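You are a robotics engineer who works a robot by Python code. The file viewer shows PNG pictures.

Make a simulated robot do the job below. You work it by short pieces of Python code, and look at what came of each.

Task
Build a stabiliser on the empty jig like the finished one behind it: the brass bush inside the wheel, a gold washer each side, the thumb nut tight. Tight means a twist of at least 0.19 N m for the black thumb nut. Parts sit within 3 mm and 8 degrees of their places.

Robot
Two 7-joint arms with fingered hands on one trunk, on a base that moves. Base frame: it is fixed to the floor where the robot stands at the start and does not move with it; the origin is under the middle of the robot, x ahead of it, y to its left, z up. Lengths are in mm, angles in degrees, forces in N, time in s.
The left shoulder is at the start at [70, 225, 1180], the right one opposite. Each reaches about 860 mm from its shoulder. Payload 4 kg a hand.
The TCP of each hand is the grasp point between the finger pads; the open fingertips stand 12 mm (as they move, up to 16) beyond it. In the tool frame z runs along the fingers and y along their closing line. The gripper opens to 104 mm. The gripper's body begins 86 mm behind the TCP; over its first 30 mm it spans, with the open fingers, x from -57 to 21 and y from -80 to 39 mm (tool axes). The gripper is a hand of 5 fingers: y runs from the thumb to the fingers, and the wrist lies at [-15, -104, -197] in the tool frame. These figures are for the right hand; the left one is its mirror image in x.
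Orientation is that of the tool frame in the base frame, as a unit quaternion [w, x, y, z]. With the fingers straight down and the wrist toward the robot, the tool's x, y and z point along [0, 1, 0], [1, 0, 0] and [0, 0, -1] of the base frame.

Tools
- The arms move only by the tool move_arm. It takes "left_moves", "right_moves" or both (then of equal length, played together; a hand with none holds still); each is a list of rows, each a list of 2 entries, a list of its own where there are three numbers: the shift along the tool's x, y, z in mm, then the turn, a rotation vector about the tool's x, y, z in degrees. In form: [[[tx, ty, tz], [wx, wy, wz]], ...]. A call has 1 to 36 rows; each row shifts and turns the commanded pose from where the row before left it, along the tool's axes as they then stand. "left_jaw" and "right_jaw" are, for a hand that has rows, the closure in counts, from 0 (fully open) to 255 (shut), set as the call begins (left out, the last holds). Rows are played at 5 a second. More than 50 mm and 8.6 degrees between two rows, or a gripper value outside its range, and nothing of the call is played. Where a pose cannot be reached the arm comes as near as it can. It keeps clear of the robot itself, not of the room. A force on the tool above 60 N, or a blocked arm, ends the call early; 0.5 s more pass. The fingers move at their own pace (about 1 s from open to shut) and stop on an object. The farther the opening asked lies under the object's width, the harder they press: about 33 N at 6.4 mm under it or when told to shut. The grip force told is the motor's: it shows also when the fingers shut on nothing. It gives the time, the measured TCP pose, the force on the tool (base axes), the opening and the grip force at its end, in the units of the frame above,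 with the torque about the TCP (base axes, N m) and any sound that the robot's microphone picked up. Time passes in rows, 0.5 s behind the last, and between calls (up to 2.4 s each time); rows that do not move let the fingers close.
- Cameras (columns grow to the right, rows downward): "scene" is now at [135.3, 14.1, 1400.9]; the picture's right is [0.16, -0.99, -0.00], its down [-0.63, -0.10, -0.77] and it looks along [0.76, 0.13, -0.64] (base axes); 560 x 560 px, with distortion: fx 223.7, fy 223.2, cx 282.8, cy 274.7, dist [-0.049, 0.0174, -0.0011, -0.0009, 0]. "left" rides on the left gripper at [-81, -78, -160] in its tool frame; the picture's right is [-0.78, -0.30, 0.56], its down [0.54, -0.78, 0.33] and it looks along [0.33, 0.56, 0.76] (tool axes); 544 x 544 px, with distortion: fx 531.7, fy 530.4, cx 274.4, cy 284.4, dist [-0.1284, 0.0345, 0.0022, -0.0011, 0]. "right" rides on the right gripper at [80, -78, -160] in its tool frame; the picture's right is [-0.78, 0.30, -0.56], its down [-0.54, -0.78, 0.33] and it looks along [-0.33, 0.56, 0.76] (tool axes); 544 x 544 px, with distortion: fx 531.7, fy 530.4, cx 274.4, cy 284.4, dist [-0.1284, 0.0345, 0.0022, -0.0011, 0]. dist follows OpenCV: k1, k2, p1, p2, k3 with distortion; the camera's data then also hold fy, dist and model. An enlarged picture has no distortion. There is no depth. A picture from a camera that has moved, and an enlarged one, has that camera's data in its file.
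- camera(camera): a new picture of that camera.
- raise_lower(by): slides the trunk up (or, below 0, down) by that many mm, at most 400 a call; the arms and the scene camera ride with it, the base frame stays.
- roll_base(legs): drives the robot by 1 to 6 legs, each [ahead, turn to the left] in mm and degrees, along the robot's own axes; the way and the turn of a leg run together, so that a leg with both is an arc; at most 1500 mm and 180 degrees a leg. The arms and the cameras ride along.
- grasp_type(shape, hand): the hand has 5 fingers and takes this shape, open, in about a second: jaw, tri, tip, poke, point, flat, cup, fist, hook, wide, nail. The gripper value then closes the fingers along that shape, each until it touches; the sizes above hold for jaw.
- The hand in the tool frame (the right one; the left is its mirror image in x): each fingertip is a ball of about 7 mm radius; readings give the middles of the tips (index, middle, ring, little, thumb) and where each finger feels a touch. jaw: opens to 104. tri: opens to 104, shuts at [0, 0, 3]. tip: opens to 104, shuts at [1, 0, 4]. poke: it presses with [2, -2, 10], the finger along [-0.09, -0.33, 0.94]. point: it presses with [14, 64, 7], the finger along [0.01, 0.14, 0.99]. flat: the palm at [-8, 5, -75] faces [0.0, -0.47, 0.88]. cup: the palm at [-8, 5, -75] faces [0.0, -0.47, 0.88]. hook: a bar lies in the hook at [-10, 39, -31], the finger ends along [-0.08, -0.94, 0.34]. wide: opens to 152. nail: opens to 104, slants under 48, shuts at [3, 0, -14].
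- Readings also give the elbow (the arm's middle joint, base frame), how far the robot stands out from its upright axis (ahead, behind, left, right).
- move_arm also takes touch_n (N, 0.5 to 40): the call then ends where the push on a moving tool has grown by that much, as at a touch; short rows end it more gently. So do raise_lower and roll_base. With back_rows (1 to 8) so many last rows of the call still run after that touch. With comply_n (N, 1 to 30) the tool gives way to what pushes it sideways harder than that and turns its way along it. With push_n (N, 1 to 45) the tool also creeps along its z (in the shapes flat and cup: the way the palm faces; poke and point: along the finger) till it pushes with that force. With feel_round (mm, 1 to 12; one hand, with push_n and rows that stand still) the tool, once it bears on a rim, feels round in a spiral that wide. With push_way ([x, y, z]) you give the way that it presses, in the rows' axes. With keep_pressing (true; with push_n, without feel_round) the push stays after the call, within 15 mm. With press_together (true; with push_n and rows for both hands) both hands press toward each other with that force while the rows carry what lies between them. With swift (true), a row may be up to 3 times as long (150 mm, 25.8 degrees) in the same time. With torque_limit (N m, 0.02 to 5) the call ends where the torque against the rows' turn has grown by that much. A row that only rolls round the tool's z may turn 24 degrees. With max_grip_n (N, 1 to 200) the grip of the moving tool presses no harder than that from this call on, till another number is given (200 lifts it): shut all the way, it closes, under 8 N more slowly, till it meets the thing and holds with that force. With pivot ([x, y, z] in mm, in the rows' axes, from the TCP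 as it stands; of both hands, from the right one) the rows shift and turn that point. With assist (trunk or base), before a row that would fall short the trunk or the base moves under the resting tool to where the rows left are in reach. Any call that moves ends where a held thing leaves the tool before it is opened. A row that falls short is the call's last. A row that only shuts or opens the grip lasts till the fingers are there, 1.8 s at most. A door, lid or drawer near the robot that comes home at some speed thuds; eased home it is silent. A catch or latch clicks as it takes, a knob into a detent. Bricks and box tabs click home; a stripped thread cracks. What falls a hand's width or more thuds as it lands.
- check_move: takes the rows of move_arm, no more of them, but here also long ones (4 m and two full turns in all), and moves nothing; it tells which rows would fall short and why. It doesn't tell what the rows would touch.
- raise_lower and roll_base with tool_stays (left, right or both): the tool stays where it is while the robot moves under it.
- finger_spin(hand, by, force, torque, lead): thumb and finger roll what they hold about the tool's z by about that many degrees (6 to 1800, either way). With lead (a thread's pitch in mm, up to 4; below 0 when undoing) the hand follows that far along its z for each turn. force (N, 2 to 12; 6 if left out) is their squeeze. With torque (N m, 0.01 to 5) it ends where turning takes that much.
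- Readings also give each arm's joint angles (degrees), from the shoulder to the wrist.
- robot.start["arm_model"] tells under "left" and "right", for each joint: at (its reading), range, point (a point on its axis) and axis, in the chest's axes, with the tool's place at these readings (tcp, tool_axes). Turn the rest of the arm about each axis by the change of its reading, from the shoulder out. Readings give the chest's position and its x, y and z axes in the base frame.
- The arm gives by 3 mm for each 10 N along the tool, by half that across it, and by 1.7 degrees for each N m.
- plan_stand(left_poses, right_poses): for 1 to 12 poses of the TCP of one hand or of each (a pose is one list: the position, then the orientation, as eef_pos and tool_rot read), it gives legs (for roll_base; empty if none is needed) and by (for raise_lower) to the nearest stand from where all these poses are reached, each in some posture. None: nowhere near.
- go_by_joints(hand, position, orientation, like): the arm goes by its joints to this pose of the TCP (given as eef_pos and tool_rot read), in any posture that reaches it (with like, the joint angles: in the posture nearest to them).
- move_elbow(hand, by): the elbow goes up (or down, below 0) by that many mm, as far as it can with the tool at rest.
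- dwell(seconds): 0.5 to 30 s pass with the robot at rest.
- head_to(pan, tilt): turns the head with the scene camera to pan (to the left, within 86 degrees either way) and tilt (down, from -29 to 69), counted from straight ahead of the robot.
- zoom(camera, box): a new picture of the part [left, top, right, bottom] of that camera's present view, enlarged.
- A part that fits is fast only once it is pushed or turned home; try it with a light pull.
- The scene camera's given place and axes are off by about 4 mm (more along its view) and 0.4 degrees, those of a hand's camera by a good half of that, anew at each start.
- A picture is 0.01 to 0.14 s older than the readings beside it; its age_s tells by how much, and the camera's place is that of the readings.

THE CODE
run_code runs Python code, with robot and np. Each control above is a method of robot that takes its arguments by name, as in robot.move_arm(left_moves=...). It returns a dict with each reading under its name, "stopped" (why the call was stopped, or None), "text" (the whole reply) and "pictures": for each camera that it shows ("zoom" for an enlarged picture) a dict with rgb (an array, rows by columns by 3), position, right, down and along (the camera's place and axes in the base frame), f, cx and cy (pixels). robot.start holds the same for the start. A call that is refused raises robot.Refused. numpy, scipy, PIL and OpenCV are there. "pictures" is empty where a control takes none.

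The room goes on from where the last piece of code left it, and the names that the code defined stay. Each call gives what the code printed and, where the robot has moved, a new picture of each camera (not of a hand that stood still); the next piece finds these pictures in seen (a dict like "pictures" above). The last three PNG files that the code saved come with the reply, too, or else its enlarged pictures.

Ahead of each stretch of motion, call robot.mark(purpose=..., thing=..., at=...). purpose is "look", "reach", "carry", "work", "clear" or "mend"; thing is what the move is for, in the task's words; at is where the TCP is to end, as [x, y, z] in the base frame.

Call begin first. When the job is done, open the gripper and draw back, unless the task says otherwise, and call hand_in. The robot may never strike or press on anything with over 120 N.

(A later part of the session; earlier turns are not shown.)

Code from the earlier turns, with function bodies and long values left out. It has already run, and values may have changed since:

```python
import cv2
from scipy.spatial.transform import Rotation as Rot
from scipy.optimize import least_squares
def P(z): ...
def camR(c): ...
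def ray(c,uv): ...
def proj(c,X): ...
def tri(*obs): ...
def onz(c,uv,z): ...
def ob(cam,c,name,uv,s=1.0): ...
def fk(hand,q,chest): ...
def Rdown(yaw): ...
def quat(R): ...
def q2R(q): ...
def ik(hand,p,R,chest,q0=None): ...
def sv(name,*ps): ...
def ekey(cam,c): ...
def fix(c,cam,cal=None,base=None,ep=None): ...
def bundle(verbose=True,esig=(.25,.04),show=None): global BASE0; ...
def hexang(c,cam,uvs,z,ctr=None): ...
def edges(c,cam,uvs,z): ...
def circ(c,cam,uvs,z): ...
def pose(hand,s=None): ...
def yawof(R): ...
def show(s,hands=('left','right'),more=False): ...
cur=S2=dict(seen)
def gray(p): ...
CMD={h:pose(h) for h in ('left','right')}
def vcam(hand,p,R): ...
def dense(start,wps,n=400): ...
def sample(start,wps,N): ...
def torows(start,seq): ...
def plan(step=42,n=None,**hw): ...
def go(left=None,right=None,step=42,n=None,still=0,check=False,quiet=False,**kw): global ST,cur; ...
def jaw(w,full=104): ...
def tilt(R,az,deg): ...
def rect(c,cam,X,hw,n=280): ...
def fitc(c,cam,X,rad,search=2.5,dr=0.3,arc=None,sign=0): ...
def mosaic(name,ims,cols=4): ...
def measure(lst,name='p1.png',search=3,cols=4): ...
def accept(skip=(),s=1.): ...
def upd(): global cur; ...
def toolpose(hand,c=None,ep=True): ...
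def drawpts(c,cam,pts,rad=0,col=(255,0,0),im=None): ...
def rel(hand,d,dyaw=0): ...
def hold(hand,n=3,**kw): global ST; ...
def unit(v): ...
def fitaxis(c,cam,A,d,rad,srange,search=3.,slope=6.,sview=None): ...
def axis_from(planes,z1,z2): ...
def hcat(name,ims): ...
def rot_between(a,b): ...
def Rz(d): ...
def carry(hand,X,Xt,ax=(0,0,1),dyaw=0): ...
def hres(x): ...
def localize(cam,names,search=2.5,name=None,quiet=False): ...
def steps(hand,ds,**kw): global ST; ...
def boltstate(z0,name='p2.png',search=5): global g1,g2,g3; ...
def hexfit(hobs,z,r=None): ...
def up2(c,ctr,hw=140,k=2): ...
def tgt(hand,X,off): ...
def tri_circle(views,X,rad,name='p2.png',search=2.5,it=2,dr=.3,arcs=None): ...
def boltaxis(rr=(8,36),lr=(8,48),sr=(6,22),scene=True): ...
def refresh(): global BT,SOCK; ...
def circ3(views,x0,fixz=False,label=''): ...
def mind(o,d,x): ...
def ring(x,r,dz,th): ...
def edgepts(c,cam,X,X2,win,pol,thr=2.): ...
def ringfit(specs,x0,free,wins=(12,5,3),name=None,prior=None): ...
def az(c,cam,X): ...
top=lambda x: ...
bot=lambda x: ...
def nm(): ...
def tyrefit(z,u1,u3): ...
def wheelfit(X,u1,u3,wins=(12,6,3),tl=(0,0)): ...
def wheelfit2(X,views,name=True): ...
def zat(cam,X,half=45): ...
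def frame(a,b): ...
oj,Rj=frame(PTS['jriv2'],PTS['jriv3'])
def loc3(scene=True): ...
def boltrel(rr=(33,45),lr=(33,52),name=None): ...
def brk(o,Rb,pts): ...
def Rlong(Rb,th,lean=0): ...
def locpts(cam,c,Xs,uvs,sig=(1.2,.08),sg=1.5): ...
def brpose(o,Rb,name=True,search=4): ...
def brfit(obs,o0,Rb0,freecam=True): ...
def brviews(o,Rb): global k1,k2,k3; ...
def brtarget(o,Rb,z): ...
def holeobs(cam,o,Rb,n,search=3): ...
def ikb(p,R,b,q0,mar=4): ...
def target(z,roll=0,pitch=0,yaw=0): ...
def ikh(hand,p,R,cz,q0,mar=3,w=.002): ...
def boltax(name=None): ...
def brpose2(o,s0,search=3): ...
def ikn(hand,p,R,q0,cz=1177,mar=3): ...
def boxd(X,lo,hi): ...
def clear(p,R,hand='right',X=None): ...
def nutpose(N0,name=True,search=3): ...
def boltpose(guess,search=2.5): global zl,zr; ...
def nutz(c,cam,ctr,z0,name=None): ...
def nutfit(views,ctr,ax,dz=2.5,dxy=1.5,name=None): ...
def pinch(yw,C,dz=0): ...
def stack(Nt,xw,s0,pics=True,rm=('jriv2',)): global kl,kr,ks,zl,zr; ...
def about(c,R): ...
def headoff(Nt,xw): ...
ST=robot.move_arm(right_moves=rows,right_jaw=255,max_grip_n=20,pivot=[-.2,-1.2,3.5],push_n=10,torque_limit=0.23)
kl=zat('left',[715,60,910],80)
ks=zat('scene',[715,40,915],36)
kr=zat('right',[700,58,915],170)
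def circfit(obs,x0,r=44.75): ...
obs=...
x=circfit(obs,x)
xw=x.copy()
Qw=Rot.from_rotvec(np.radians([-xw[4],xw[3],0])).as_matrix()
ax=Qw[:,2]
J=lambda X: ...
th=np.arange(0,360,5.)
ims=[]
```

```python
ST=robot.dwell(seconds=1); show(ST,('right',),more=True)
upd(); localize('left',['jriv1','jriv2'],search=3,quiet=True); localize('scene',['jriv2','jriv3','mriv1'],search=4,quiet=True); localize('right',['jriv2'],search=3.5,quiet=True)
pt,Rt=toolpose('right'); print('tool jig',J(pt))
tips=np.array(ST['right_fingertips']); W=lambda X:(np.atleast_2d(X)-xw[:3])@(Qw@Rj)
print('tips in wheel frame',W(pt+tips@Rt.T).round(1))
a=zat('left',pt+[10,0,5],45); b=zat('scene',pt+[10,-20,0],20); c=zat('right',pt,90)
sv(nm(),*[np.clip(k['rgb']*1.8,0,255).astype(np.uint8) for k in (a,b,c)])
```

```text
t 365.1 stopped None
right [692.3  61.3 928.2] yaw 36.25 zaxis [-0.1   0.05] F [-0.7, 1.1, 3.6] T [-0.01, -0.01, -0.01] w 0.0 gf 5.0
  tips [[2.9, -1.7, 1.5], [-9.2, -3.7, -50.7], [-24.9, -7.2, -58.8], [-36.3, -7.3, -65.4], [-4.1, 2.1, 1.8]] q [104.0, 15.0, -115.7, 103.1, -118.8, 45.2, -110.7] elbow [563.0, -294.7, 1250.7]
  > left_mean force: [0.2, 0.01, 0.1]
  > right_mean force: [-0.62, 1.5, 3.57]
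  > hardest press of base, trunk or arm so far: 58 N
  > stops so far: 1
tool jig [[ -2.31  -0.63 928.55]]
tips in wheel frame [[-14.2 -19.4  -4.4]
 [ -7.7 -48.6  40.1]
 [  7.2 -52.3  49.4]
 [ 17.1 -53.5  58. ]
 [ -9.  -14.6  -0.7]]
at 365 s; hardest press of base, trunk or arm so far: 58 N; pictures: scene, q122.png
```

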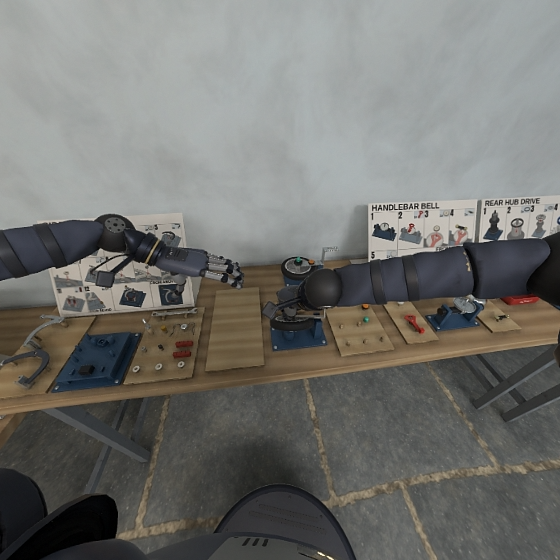

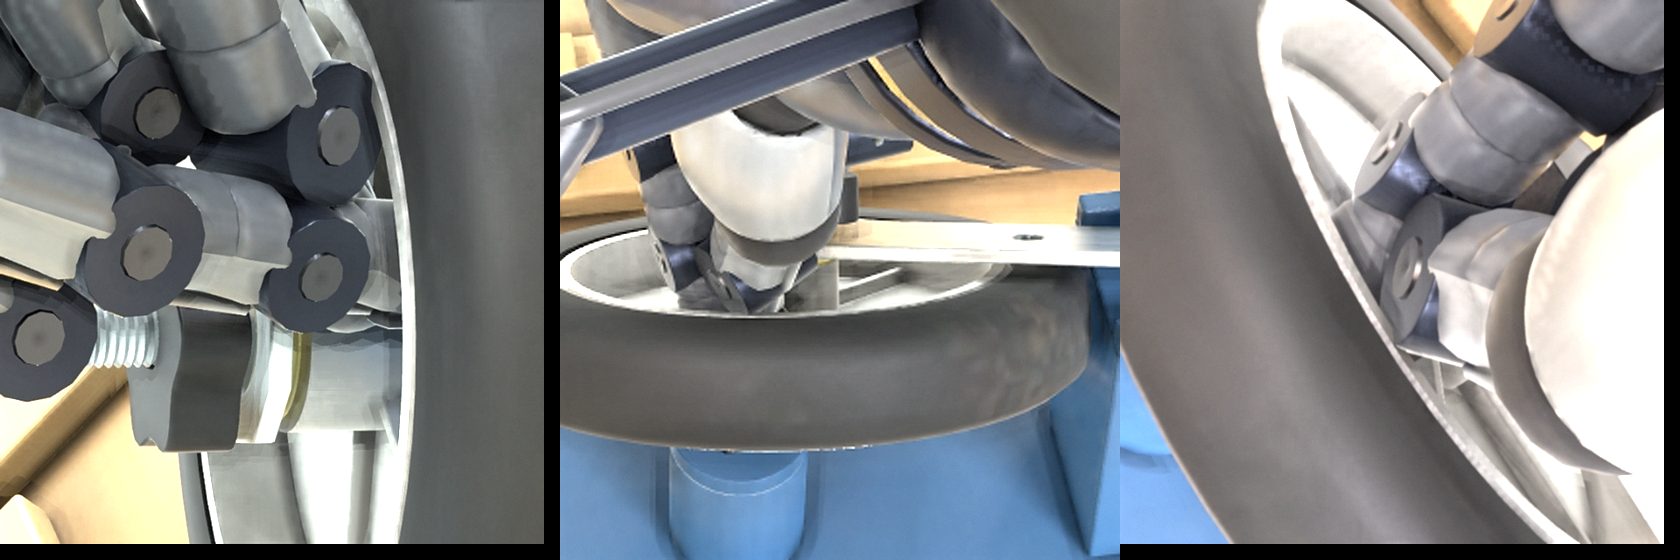

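```python
p0,R0=pose('right'); CMD['right']=(p0,R0); q0=np.array(ST['right_joint angles'])
xj=Rj[:,0]
def rot(a,deg): a=np.array(a,float); return Rot.from_rotvec(a/np.linalg.norm(a)*np.radians(deg)).as_matrix()
for lean in (10,15,20,25,30):
    for dyw in (0,-15,-30):
        R=rot(xj,lean)@Rz(dyw)@R0; p=p0+Rj@[0,-18,-5]
        q,e,pts=ikh('right',p,R,1178,q0,mar=2,w=.03); print(lean,dyw,q.round(0),round(e,1),np.degrees(R[:2,2]).round(0))
# bracket pose
ks=zat('scene',[715,-10,935],24); kr=zat('right',[705,-5,930],70)
sv(nm(),np.clip(ks['rgb']*1.3,0,255).astype(np.uint8),np.clip(kr['rgb']*1.2,0,255).astype(np.uint8))
```

```text
10 0 [  99.   19. -114.  114. -142.   53.  -97.] 0.0 [9. 3.]
10 -15 [  99.   15. -113.  114. -142.   65.  -82.] 0.0 [9. 3.]
10 -30 [  99.   10. -113.  112. -138.   76.  -68.] 0.0 [9. 3.]
15 0 [  96.   20. -113.  116. -151.   57.  -94.] 0.0 [14.  4.]
15 -15 [  96.   16. -113.  116. -150.   69.  -80.] 0.0 [14.  4.]
15 -30 [  96.   10. -113.  114. -146.   80.  -66.] 0.0 [14.  4.]
20 0 [  93.   21. -113.  118. -160.   60.  -92.] 0.0 [19.  6.]
20 -15 [  93.   16. -113.  118. -159.   73.  -77.] 0.0 [19.  6.]
20 -30 [  94.   11. -113.  116. -154.   84.  -64.] 0.0 [19.  6.]
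25 0 [ 100.   16. -121.  119. -162.   61.  -82.] 9.6 [23.  7.]
25 -15 [ 106.    7. -128.  120. -162.   71.  -57.] 0.2 [23.  7.]
25 -30 [  91.   11. -114.  118. -162.   87.  -62.] 0.0 [23.  7.]
30 0 [ 124.  -12. -145.  120. -162.   62.  -40.] 19.9 [27.  8.]
30 -15 [ 120.  -12. -145.  120. -162.   70.  -29.] 1.0 [27.  8.]
30 -30 [  99.    5. -125.  118. -162.   87.  -48.] 0.1 [27.  8.]
at 365 s; hardest press of base, trunk or arm so far: 58 N; pictures: q123.png
```

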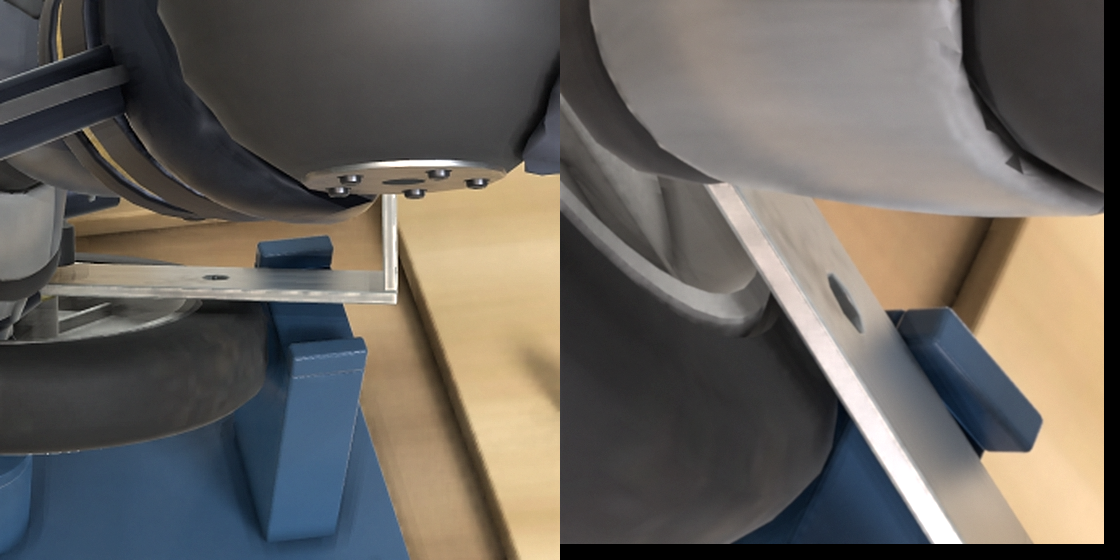

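```python
sh_,e=tri((fix(ks,'scene'),(216,277)),(fix(kr,'right'),(286.5,302.5))); print('small hole',J(sh_),e,'big hole',J(xw[:3]+ax*6.9))
O0=np.array([692.7,58.35,0]); P1=O0+Rj@[5.5,4,889]; kk=Rj@np.array([.915,.1,.39])
Ct=pt+Rt@np.array([0,0,2.5]); bias=p0-pt
seq=[]
for a in np.linspace(1.5,18,12):
    C=P1+rot(kk,a)@(Ct-P1)-xj*2.6*min(1,a/12); R=rot(xj,a*.88)@R0
    seq.append((C+bias-R@np.array([0,0,2.5]),R))
rows=torows((p0,R0),seq)+[[[0,0,0],[0,0,0]]]*2
print(robot.check_move(right_moves=rows)['text'], J(seq[-1][0]))
robot.mark(purpose='mend',thing='stabiliser (roll it upright)',at=seq[-1][0].round(0).tolist())
ST=robot.move_arm(right_moves=rows,push_n=2.5); show(ST,('right',),more=True); CMD['right']=pose('right')
def look():
    global kl,ks,kr
    upd(); localize('left',['jriv1','jriv2'],search=3,quiet=True); localize('scene',['jriv2','jriv3'],search=4,quiet=True)
    kl=zat('left',[700,56,910],100); ks=zat('scene',[705,35,915],42); kr=zat('right',[695,55,915],190)
    sv(nm(),*[np.clip(k['rgb']*1.4,0,255).astype(np.uint8) for k in (kl,ks,kr)])
look()
```

```text
small hole [[ 57.6    6.62 930.31]] [0.28 0.28] big hole [[ 10.14  18.61 923.33]]
every row is in reach
right fingertips at the last pose, as now bent (base frame): [[678.0, 59.0, 921.0], [670.0, 43.0, 973.0], [675.0, 28.0, 981.0], [680.0, 18.0, 988.0], [685.0, 55.0, 923.0]] [[ -3.15 -11.37 925.35]]
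t 368.4 stopped None
right [683.9  56.4 913.5] yaw 36.73 zaxis [14.46  4.63] F [3.0, -2.4, 1.2] T [0.0, -0.01, -0.01] w 0.0 gf 20.0
  tips [[3.4, -9.8, -1.0], [-9.3, -1.2, -52.6], [-24.4, -4.7, -62.3], [-35.4, -6.9, -67.8], [-3.5, 8.2, -2.6]] q [96.3, 18.9, -115.2, 114.2, -152.9, 54.9, -92.1] elbow [564.2, -316.9, 1201.9]
  > left_mean force: [0.0, -0.15, -0.15]
  > right_mean force: [0.93, -0.85, 2.08]
  > right_touch: [[6.4, -7.9, -9.0], -, -, -, -]
  > right joints allow a turn about the tool's z of: [340.0, -80.0]
  > hardest press of base, trunk or arm so far: 58 N
  > stops so far: 1
at 368 s; hardest press of base, trunk or arm so far: 58 N; pictures: scene, right, q124.png
```

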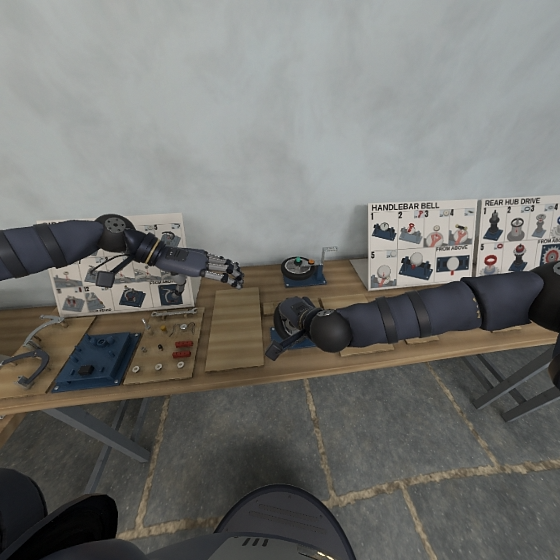

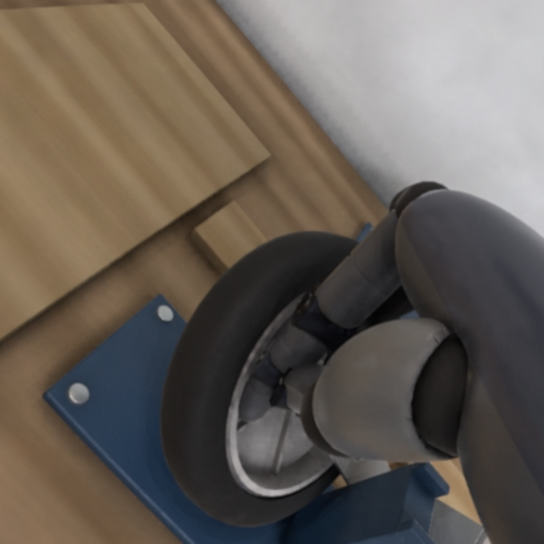

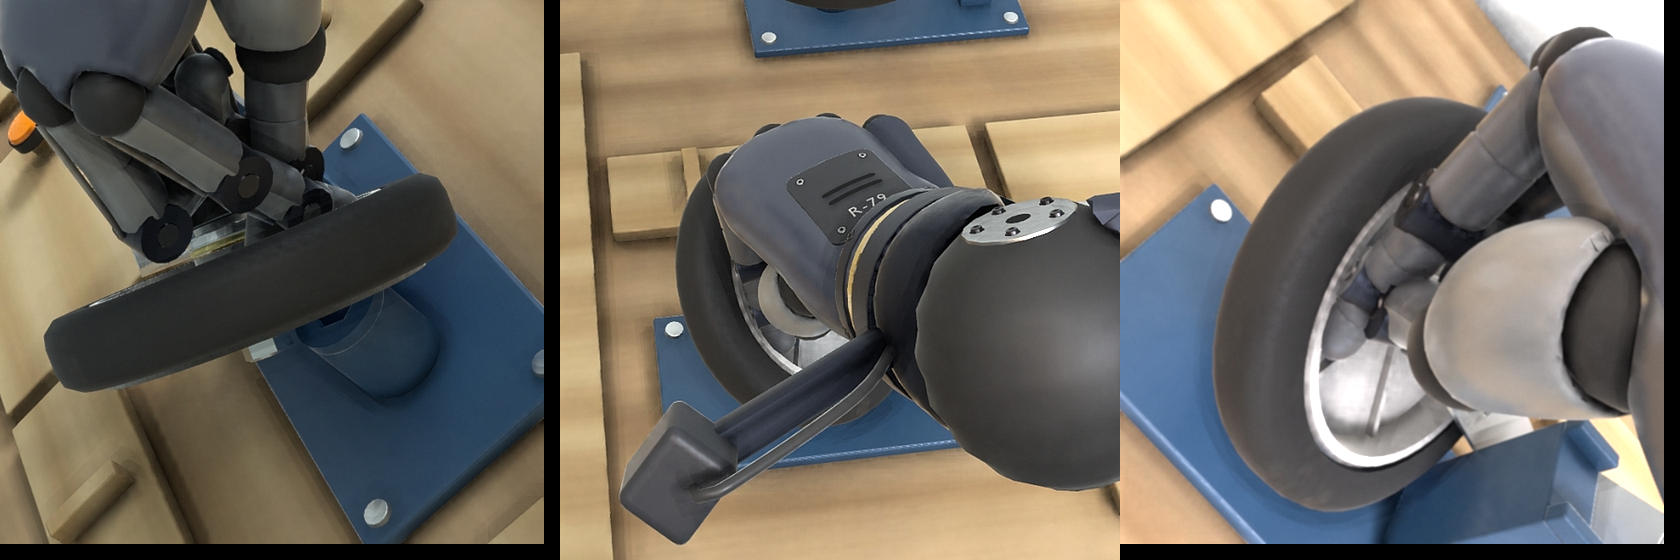

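```python
localize('right',['jriv1','jriv2'],search=3.5)
kl=zat('left',[712,50,895],110); ks=zat('scene',[712,30,900],50); kr=zat('right',[705,45,890],190)
sv(nm(),*[np.clip(k['rgb']*1.4,0,255).astype(np.uint8) for k in (kl,ks,kr)])
sv(nm(),cur['left'],zat('right',[735,-20,870],100),zat('scene',[760,-60,870],45))
```

```text
right epoch [ 0.16  0.37 -0.03  0.02 -0.01 -0.  ] res px {'jriv1': 0.7, 'jriv2': 0.4}
at 368 s; hardest press of base, trunk or arm so far: 58 N; pictures: q125.png, q126.png
```

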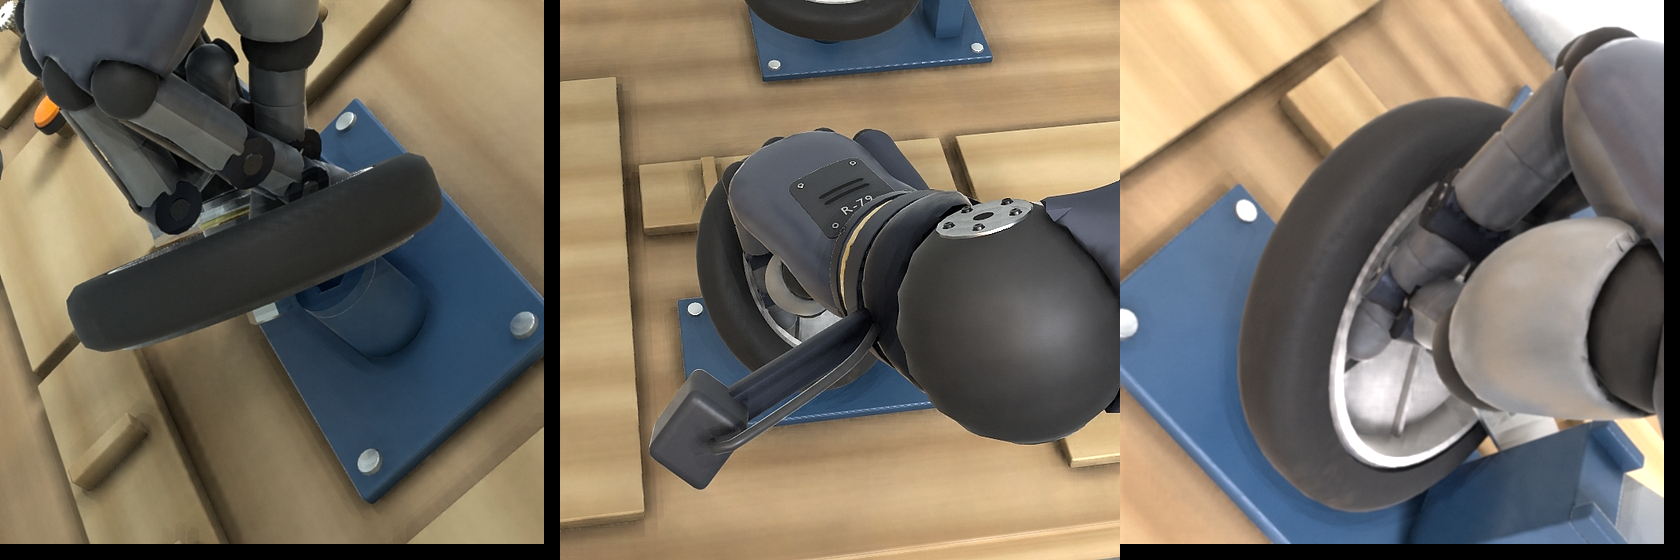

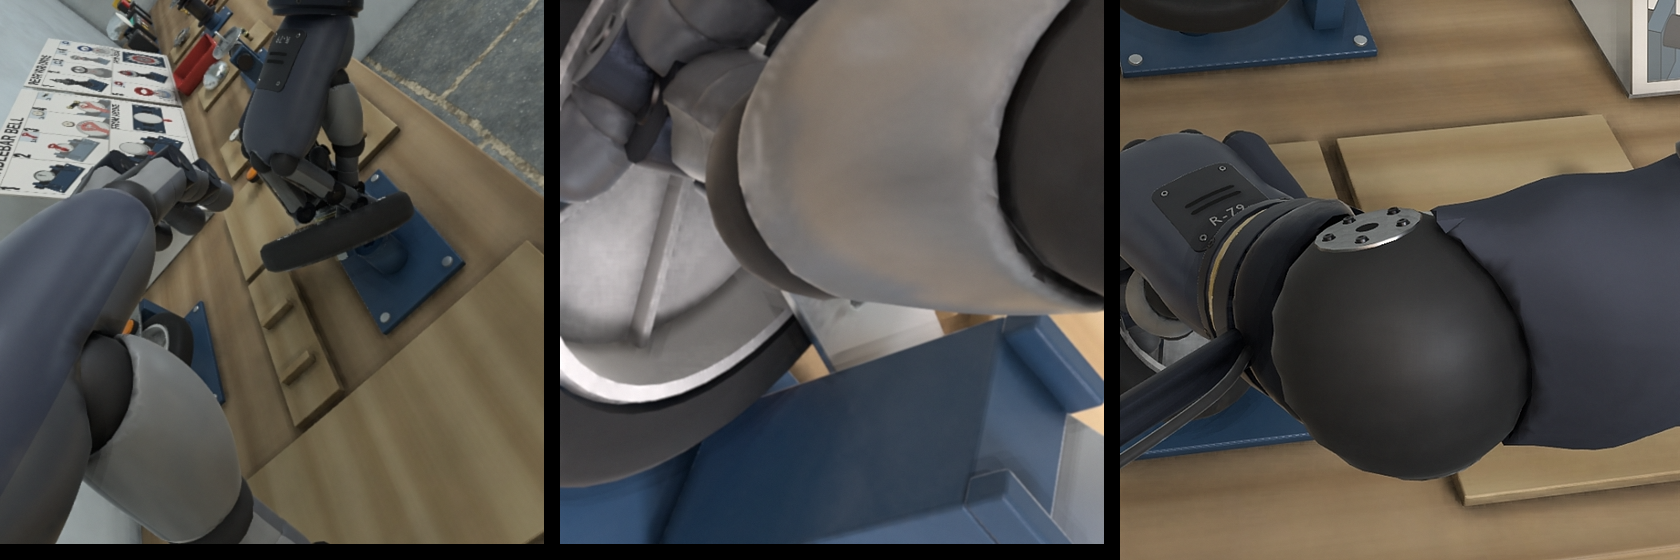

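```python
obs=[(kl,'left',[(105,271),(140,255),(200,232),(330,178),(372,166)]),
     (ks,'scene',[(187,258),(190,285),(200,315),(218,338),(243,353)]),
     (kr,'right',[(300,192),(270,226),(240,275),(218,330),(209,385),(218,432),(245,461),(285,468),(325,456),(350,438)])]
best=None
for x0 in ([715,52,905,10,-35],[710,50,900,0,-40],[720,50,900,20,-40]):
    x=circfit(obs,np.array(x0,float))
xw=x.copy(); Qw=Rot.from_rotvec(np.radians([-xw[4],xw[3],0])).as_matrix(); ax=Qw[:,2]
print('centre (jig)',J(xw[:3]),'axis',Rj.T@ax,'tilt',np.degrees(np.arccos(ax[2])))
print('head bottom',J(xw[:3]-ax*32.8),'nut top',J(xw[:3]+ax*18.5),'bolt tip',J(xw[:3]+ax*29.4))
def outline_b():
    L=[]
    prof=[(-14,0),(87.4,0),(87.4,56.7),(139.6,56.7)]
    for y in (-11.8,11.8):
        for a,b in zip(prof[:-1],prof[1:]):
            n=int(np.hypot(b[0]-a[0],b[1]-a[1])/3)
            L+=[(a[0]+(b[0]-a[0])*t,y,a[1]+(b[1]-a[1])*t) for t in np.linspace(0,1,n)]
    for x_,z_ in prof[1:]: L+=[(x_,y,z_) for y in np.linspace(-11.8,11.8,8)]
    return np.array(L)
OB=outline_b()
def drawstack(views,xw,phis,gain=1.4):
    Qw=Rot.from_rotvec(np.radians([-xw[4],xw[3],0])).as_matrix(); ax=Qw[:,2]; th=np.arange(0,360,5.); ims=[]
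    for k,cam in views:
        im=np.clip(k['rgb']*gain,0,255).astype(np.uint8)
        for r_,dz,col in ((44.75,0,(255,0,0)),(61,-11.5,(0,255,0)),(15.7,18.5,(0,255,255)),(7.5,-32.8,(255,0,255))):
            for u,v in proj(fix(k,cam),ring(xw,r_,dz,th)): cv2.circle(im,(int(u),int(v)),1,col,-1)
        for ph,col in zip(phis,((255,255,0),(255,128,0),(255,255,255))):
            for u,v in proj(fix(k,cam),xw[:3]+ax*6.8+OB@(Qw@Rz(ph)).T): cv2.circle(im,(int(u),int(v)),1,col,-1)
        ims.append(im)
    sv(nm(),*ims)
drawstack([(kl,'left'),(ks,'scene'),(cur['right'],'right')],xw,[-70,-55,-40])
for ph in (-70,-55,-40): print(ph,J(xw[:3]+ax*6.8+np.array([[90,-12,-2.5],[90,12,-2.5],[139.6,-12,54],[139.6,12,54]])@(Qw@Rz(ph)).T).round(0).tolist())
```

```text
[704.55  42.69 916.52 -16.01 -40.85] [7.5 0.2 1.9 1.2 0.5 4.2 2.1 1.3 2.2 1.8 3.5 0.6 1.2 0.7 1.  1.  1.1 0.8 2.2 2.4]
[705.82  42.55 914.52 -15.07 -40.06] [4.5 0.4 3.  1.1 0.2 3.8 1.6 2.  2.9 2.3 3.1 0.2 1.6 0.7 1.2 0.8 2.2 2.1 1.7 2.6]
[706.01  42.47 914.48 -15.14 -39.82] [4.2 0.7 3.5 0.7 0.2 3.8 1.5 2.1 3.1 2.5 3.  0.  1.6 0.5 1.5 1.3 1.9 2.4 1.1 1.9]
centre (jig) [[ 19.04   8.18 914.48]] axis [ 0.54 -0.41  0.74] tilt 42.60364118334068
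head bottom [[  1.43  21.71 890.34]] nut top [[ 28.97   0.55 928.1 ]] bolt tip [[ 34.82  -3.94 936.12]]
-70 [[96.0, 12.0, 866.0], [98.0, 33.0, 877.0], [168.0, -3.0, 882.0], [170.0, 19.0, 893.0]]
-55 [[98.0, 33.0, 877.0], [95.0, 53.0, 890.0], [169.0, 30.0, 899.0], [166.0, 49.0, 913.0]]
-40 [[95.0, 52.0, 890.0], [86.0, 69.0, 905.0], [163.0, 59.0, 921.0], [155.0, 75.0, 936.0]]
at 368 s; hardest press of base, trunk or arm so far: 58 N; pictures: q127.png
```

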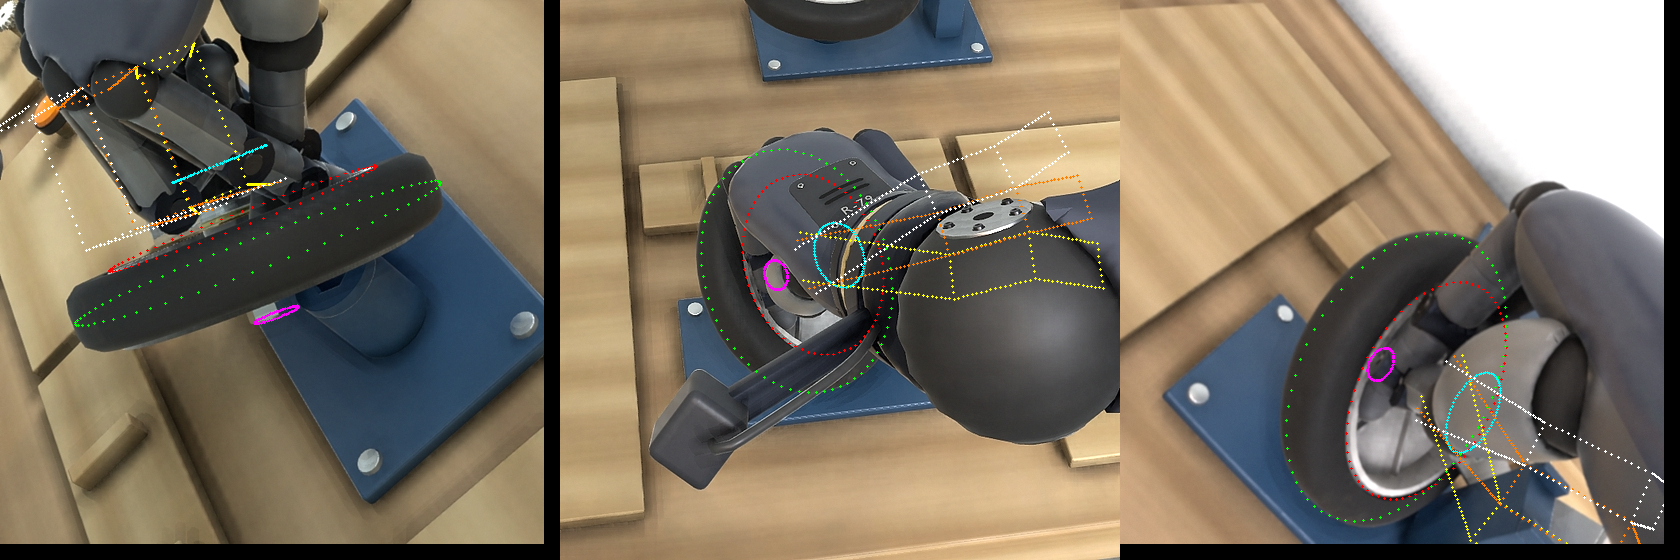

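```python
pt,Rt=toolpose('right'); tips=np.array(ST['right_fingertips'])
RB=Qw@Rz(-74); Wb=lambda X:(np.atleast_2d(X)-xw[:3])@RB
print('tips (index,mid,ring,little,thumb) in bracket axes from rim centre\n',Wb(pt+tips@Rt.T).round(1))
print('touch',Wb(pt+Rt@np.array(ST['right_touch'][0])).round(1))
print('tool axes in bracket axes\n',(RB.T@Rt).T.round(2)); print('up',RB[2].round(2))
print('force on tool in bracket axes',RB.T@np.array(ST['right_mean force']))
a=zat('left',pt+[10,0,12],48); c=zat('right',pt,100)
drawstack([(a,'left'),(c,'right'),(zat('right',[735,-20,870],100),'right')],xw,[-74],gain=1.8)
sv(nm(),*[np.clip(k['rgb']*2.,0,255).astype(np.uint8) for k in (a,c)])
```

```text
tips (index,mid,ring,little,thumb) in bracket axes from rim centre
 [[-18.5 -28.9  -0.7]
 [-39.6  -7.8  44. ]
 [-32.1  -2.5  59.9]
 [-25.9   1.4  70. ]
 [-19.5  -9.7  -3. ]]
touch [[-25.8 -27.4   3.8]]
tool axes in bracket axes
 [[-0.78 -0.45 -0.44]
 [-0.31  0.88 -0.37]
 [ 0.55 -0.15 -0.82]]
up [-0.54  0.41  0.74]
force on tool in bracket axes [-0.15  1.58  1.85]
at 368 s; hardest press of base, trunk or arm so far: 58 N; pictures: q128.png, q129.png
```

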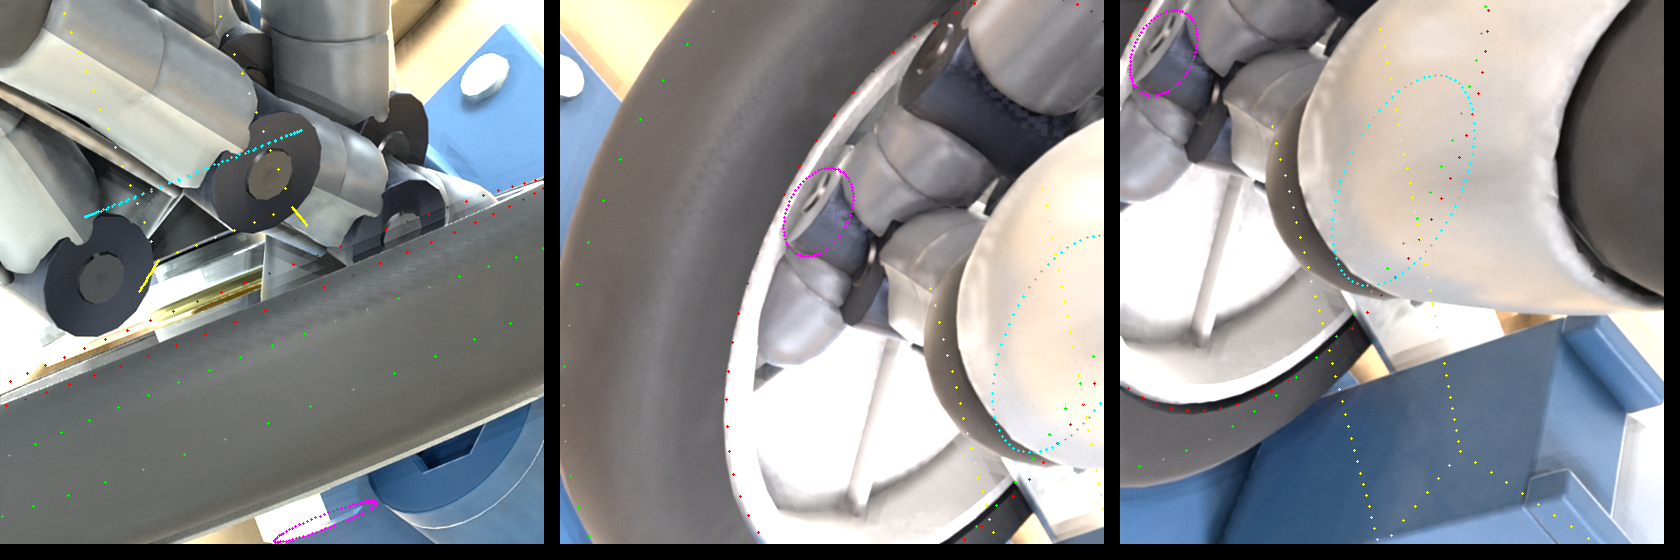

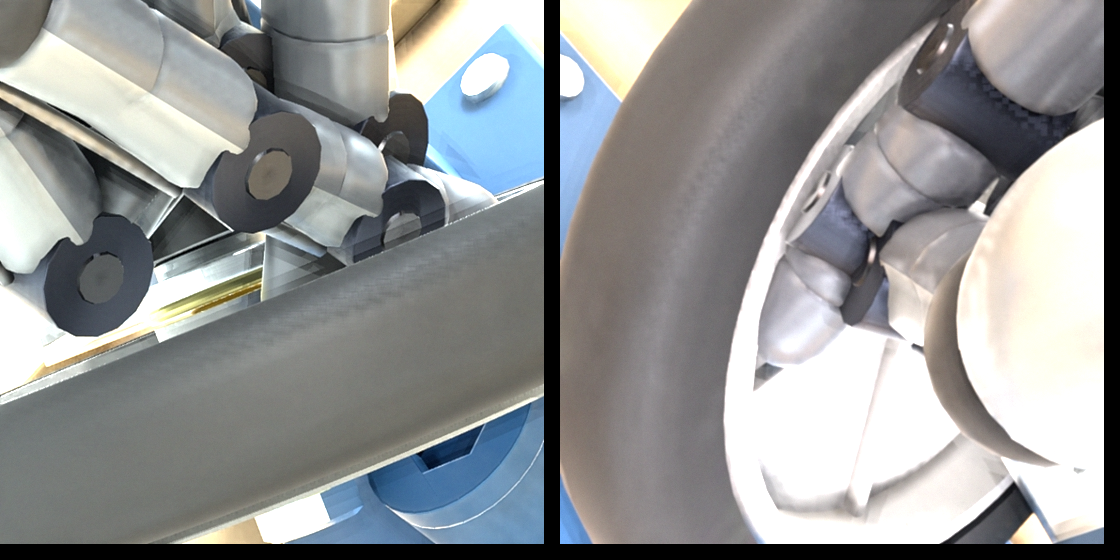

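```python
p0,R0=CMD['right']; up=RB@np.array([-.38,.44,.81]); print(up)
robot.mark(purpose='mend',thing='stabiliser (let it settle)',at=(p0+up*25+[-10,-12,50]).round(0).tolist())
steps('right',[up*1.5,up*2,up*3,up*4,up*6,up*9,[-3,-4,20],[-7,-8,30]])
upd(); localize('left',['jriv1','jriv2'],search=3); localize('scene',['jriv2','mriv1','mriv2'],search=4); localize('right',['jriv1','jriv2'],search=3.5)
kl=zat('left',[722,30,890],110); ks=zat('scene',[722,10,890],50); kr=zat('right',[712,35,890],170)
sv(nm(),*[np.clip(k['rgb']*1.4,0,255).astype(np.uint8) for k in (kl,ks,kr)])
```

```text
[ 0.07 -0.17  0.98]
t 370.6 stopped None
right [672.8  41.4 990.3] yaw 36.88 zaxis [14.5   4.75] F [0.3, -0.5, -0.2] T [-0.01, -0.02, 0.01] w 0.0 gf 20.2
  > right joints allow a turn about the tool's z of: [310.0, -50.0]
  > hardest press of base, trunk or arm so far: 58 N
  > stops so far: 1
left epoch [-0.74  0.16  0.2   0.01  0.05 -0.  ] res px {'jriv1': 0.2, 'jriv2': 0.8}
scene epoch [-0.04  0.    0.1   0.01  0.01  0.  ] res px {'jriv2': 0.9, 'mriv1': 3.1, 'mriv2': 0.5}
right epoch [-0.59 -0.15  0.69  0.    0.03 -0.01] res px {'jriv1': 20.6, 'jriv2': 3.9}
at 376 s; hardest press of base, trunk or arm so far: 58 N; pictures: scene, right, q130.png
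```

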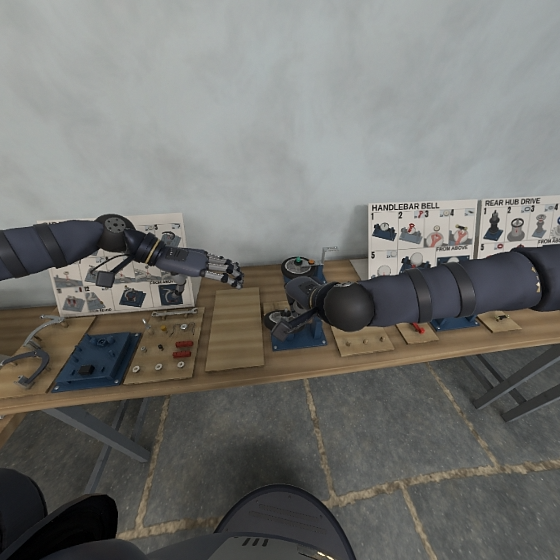

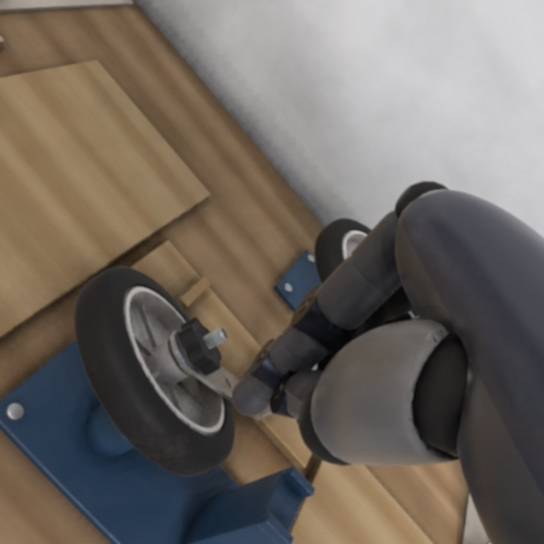

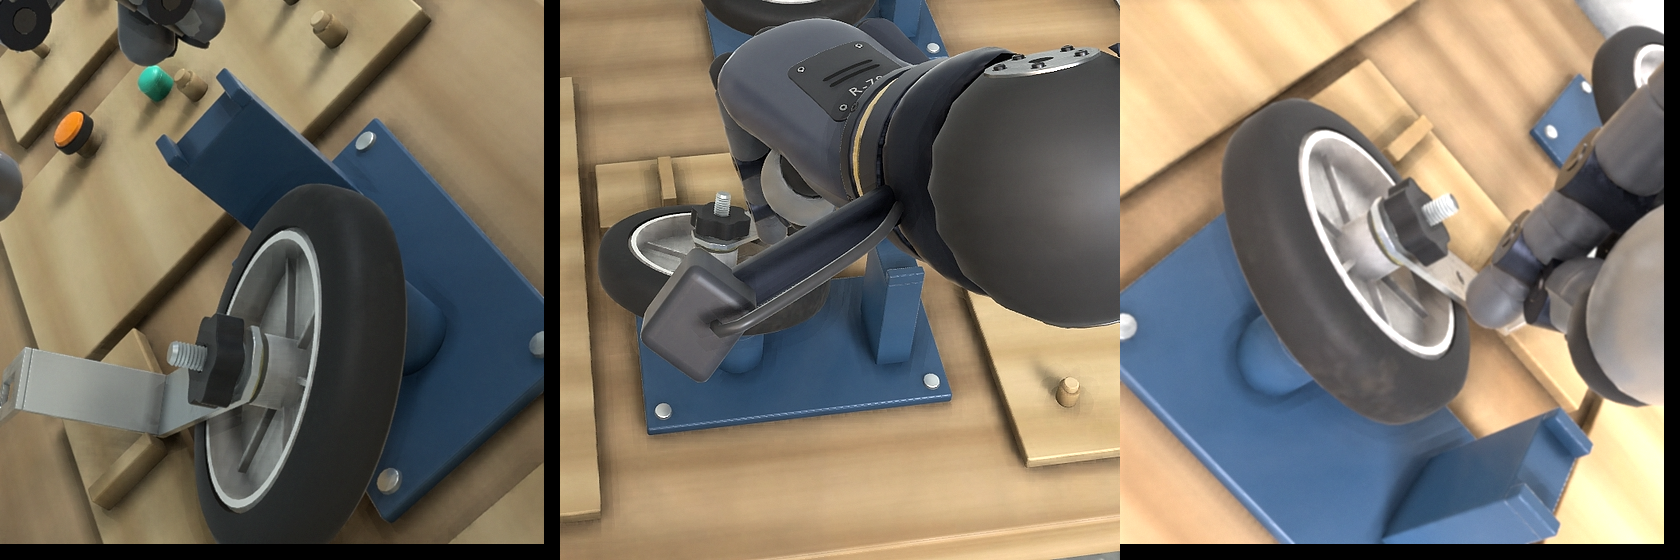

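```python
localize('right',['jriv2','mriv1'],search=3.5,name=nm()); localize('scene',['jriv2','jriv3','mriv2'],search=4)
obs=[(kl,'left',[(290,229),(312,245),(322,290),(318,350),(303,420),(275,480),(240,512),(220,505),(207,470),(207,435),(225,315),(250,262),(270,237)]),
     (kr,'right',[(198,128),(182,140),(180,170),(190,215),(215,270),(250,320),(290,353),(318,358),(335,335),(240,148),(220,133)]),
     (ks,'scene',[(70,243),(80,226),(105,216),(128,212),(78,262),(100,276)])]
x=circfit(obs,np.array([712,62,910,25,0.]))
x=circfit(obs,x)
sp=[]
for c,cam in ((kl,'left'),(kr,'right'),(ks,'scene')):
    a=az(c,cam,x[:3]); sp+=[(c,cam,lambda x:(44.75,0),(a-70,a+70),-1),(c,cam,lambda x:(42.0,0),(a+100,a+260),1)]
xw=ringfit(sp,list(x),(0,1,2,3,4),wins=(5,3,3))
Qw=Rot.from_rotvec(np.radians([-xw[4],xw[3],0])).as_matrix(); ax=Qw[:,2]
print('centre (jig)',J(xw[:3]),'axis',Rj.T@ax,'tilt',np.degrees(np.arccos(ax[2])))
print('head bottom',J(xw[:3]-ax*32.8),'nut top',J(xw[:3]+ax*18.5),'bolt tip',J(xw[:3]+ax*29.4))
kl2=zat('left',[770,40,900],130)
drawstack([(kl2,'left'),(ks,'scene'),(kr,'right')],xw,[-30,-20,-10])
```

```text
right epoch [-0.32 -0.38  0.54  0.02  0.02 -0.03] res px {'jriv2': 1.2, 'mriv1': 1.7}
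scene epoch [ 0.02 -0.09  0.03 -0.01 -0.   -0.  ] res px {'jriv2': 0.3, 'jriv3': 0.2, 'mriv2': 0.2}
[725.48  74.31 897.52  25.99  -0.32] [0.4 0.1 1.1 2.3 0.7 0.5 5.  5.1 1.5 2.3 0.2 0.4 1.1 2.9 2.8 0.3 0.6 0.7 2.3 3.1 3.5 1.7 1.2 1.2 0.1 0.3 0.7 0.1 2.7 3.4]
[725.48  74.31 897.52  25.99  -0.32] [0.4 0.1 1.1 2.3 0.7 0.5 5.  5.1 1.5 2.3 0.2 0.4 1.1 2.9 2.8 0.3 0.6 0.7 2.3 3.1 3.5 1.7 1.2 1.2 0.1 0.3 0.7 0.1 2.7 3.4]
fit [725.86  74.23 897.67  27.11  -0.66] sd [0.09 0.07 0.09 0.07 0.06] med res 0.48 319
centre (jig) [[ -5.67  36.33 897.67]] axis [0.14 0.43 0.89] tilt 27.11421866116518
head bottom [[-10.31  22.12 868.47]] nut top [[ -3.04  44.34 914.13]] bolt tip [[ -1.5   49.06 923.84]]
at 382 s; hardest press of base, trunk or arm so far: 58 N; pictures: q131.png, q132.png
```

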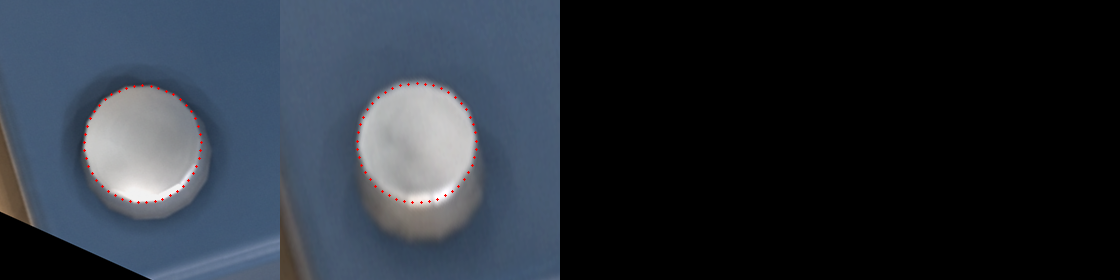

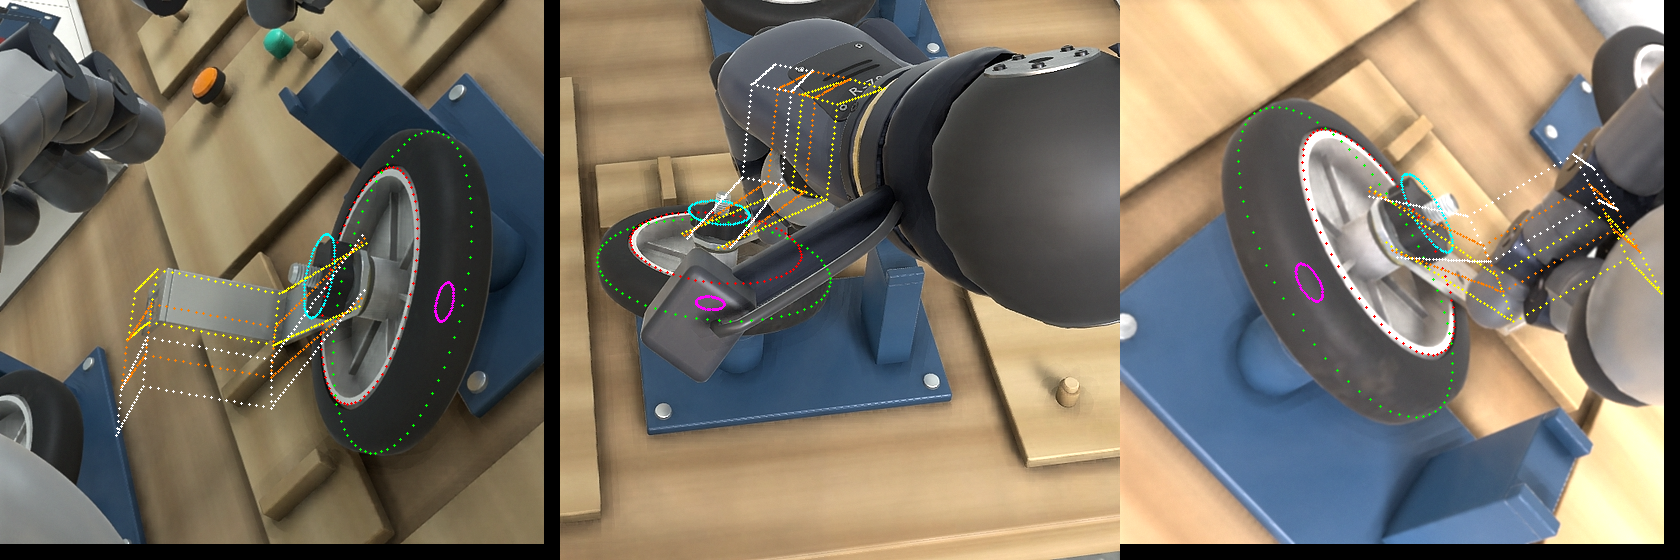

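```python
ka=zat('scene',[775,110,862],22); kb=zat('left',[775,110,862],70); kc=zat('right',[775,110,862],80)
sv(nm(),*[np.clip(k['rgb']*1.3,0,255).astype(np.uint8) for k in (ka,kb,kc)])
PHI=-31.5; RB=Qw@Rz(PHI); Cw=xw[:3]-ax*11.5
def gripR(beta,alpha):
    """closing axis beta from the bracket's y (about the wheel axis); alpha: hand turned about the closing axis toward upright"""
    y=RB@np.array([-np.sin(np.radians(beta)),np.cos(np.radians(beta)),0]); z=-ax
    z=rot(y,alpha)@z; return np.array([np.cross(y,z),y,z]).T
for hand in ('left','right'):
    q0=np.array(ST[hand+'_joint angles'],float)
    for beta in (-15,0,15):
        for alpha in (0,-10,-20):
            R=gripR(beta,alpha); p=Cw-R@np.array([0,0,-3.]); q=q0.copy(); ps,Rs=pose(hand)
            for pp,RR in sample((ps,Rs),[(p-R[:,2]*90,R),(p,R)],10): q,e,pts=ikh(hand,pp,RR,1178,q,mar=3,w=.03)
            print(hand,beta,alpha,'tilt %.0f'%np.degrees(np.arccos(-R[2,2])),q.round(0),round(e,1),'elbow',pts[3].round(0))
```

```text
left -15 0 tilt 27 [ 112.   -4. -144.   74.  119.  -70.   96.] 0.0 elbow [ 559.  190. 1284.]
left -15 -10 tilt 21 [ 115.    0. -144.   83.  114.  -60.  106.] 0.0 elbow [ 553.  215. 1304.]
left -15 -20 tilt 19 [ 118.    5. -144.   92.  106.  -51.  119.] 0.0 elbow [ 548.  240. 1317.]
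left 0 0 tilt 27 [ 108.   -8. -144.   65.  121.  -81.  105.] 0.0 elbow [ 563.  170. 1263.]
left 0 -10 tilt 19 [ 112.   -3. -143.   77.  116.  -72.  116.] 0.0 elbow [ 558.  194. 1287.]
left 0 -20 tilt 14 [ 111.    5. -135.   87.  101.  -70.  132.] 0.0 elbow [ 561.  239. 1284.]
left 15 0 tilt 27 [ 103.  -11. -144.   55.  124.  -93.  113.] 0.0 elbow [ 565.  152. 1234.]
left 15 -10 tilt 18 [ 106.   -5. -137.   68.  114.  -86.  127.] 0.0 elbow [ 567.  185. 1254.]
left 15 -20 tilt 9 [ 106.    2. -130.   79.  101.  -84.  141.] 0.0 elbow [ 569.  222. 1255.]
right -15 0 tilt 27 [  79.   10.  -89.   68.  -87.   64. -163.] 0.0 elbow [ 570. -262. 1117.]
right -15 -10 tilt 21 [  90.    7. -105.   71.  -83.   56. -160.] 0.0 elbow [ 578. -247. 1173.]
right -15 -20 tilt 19 [  93.    4. -109.   74.  -89.   57. -155.] 0.0 elbow [ 578. -231. 1191.]
right 0 0 tilt 27 [  75.   12.  -83.   73.  -90.   63. -169.] 26.2 elbow [ 564. -277. 1098.]
right 0 -10 tilt 19 [  82.   12.  -94.   76.  -90.   58. -169.] 17.8 elbow [ 572. -273. 1134.]
right 0 -20 tilt 14 [  89.   10. -103.   78.  -90.   52. -169.] 7.7 elbow [ 576. -261. 1170.]
right 15 0 tilt 27 [  78.   16.  -89.   80.  -90.   55. -169.] 63.7 elbow [ 564. -294. 1112.]
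right 15 -10 tilt 18 [  87.   15. -102.   84.  -90.   45. -169.] 52.0 elbow [ 571. -291. 1159.]
right 15 -20 tilt 9 [  96.   12. -114.   87.  -90.   36. -169.] 37.6 elbow [ 573. -276. 1204.]
at 385 s; hardest press of base, trunk or arm so far: 58 N; pictures: q133.png
```

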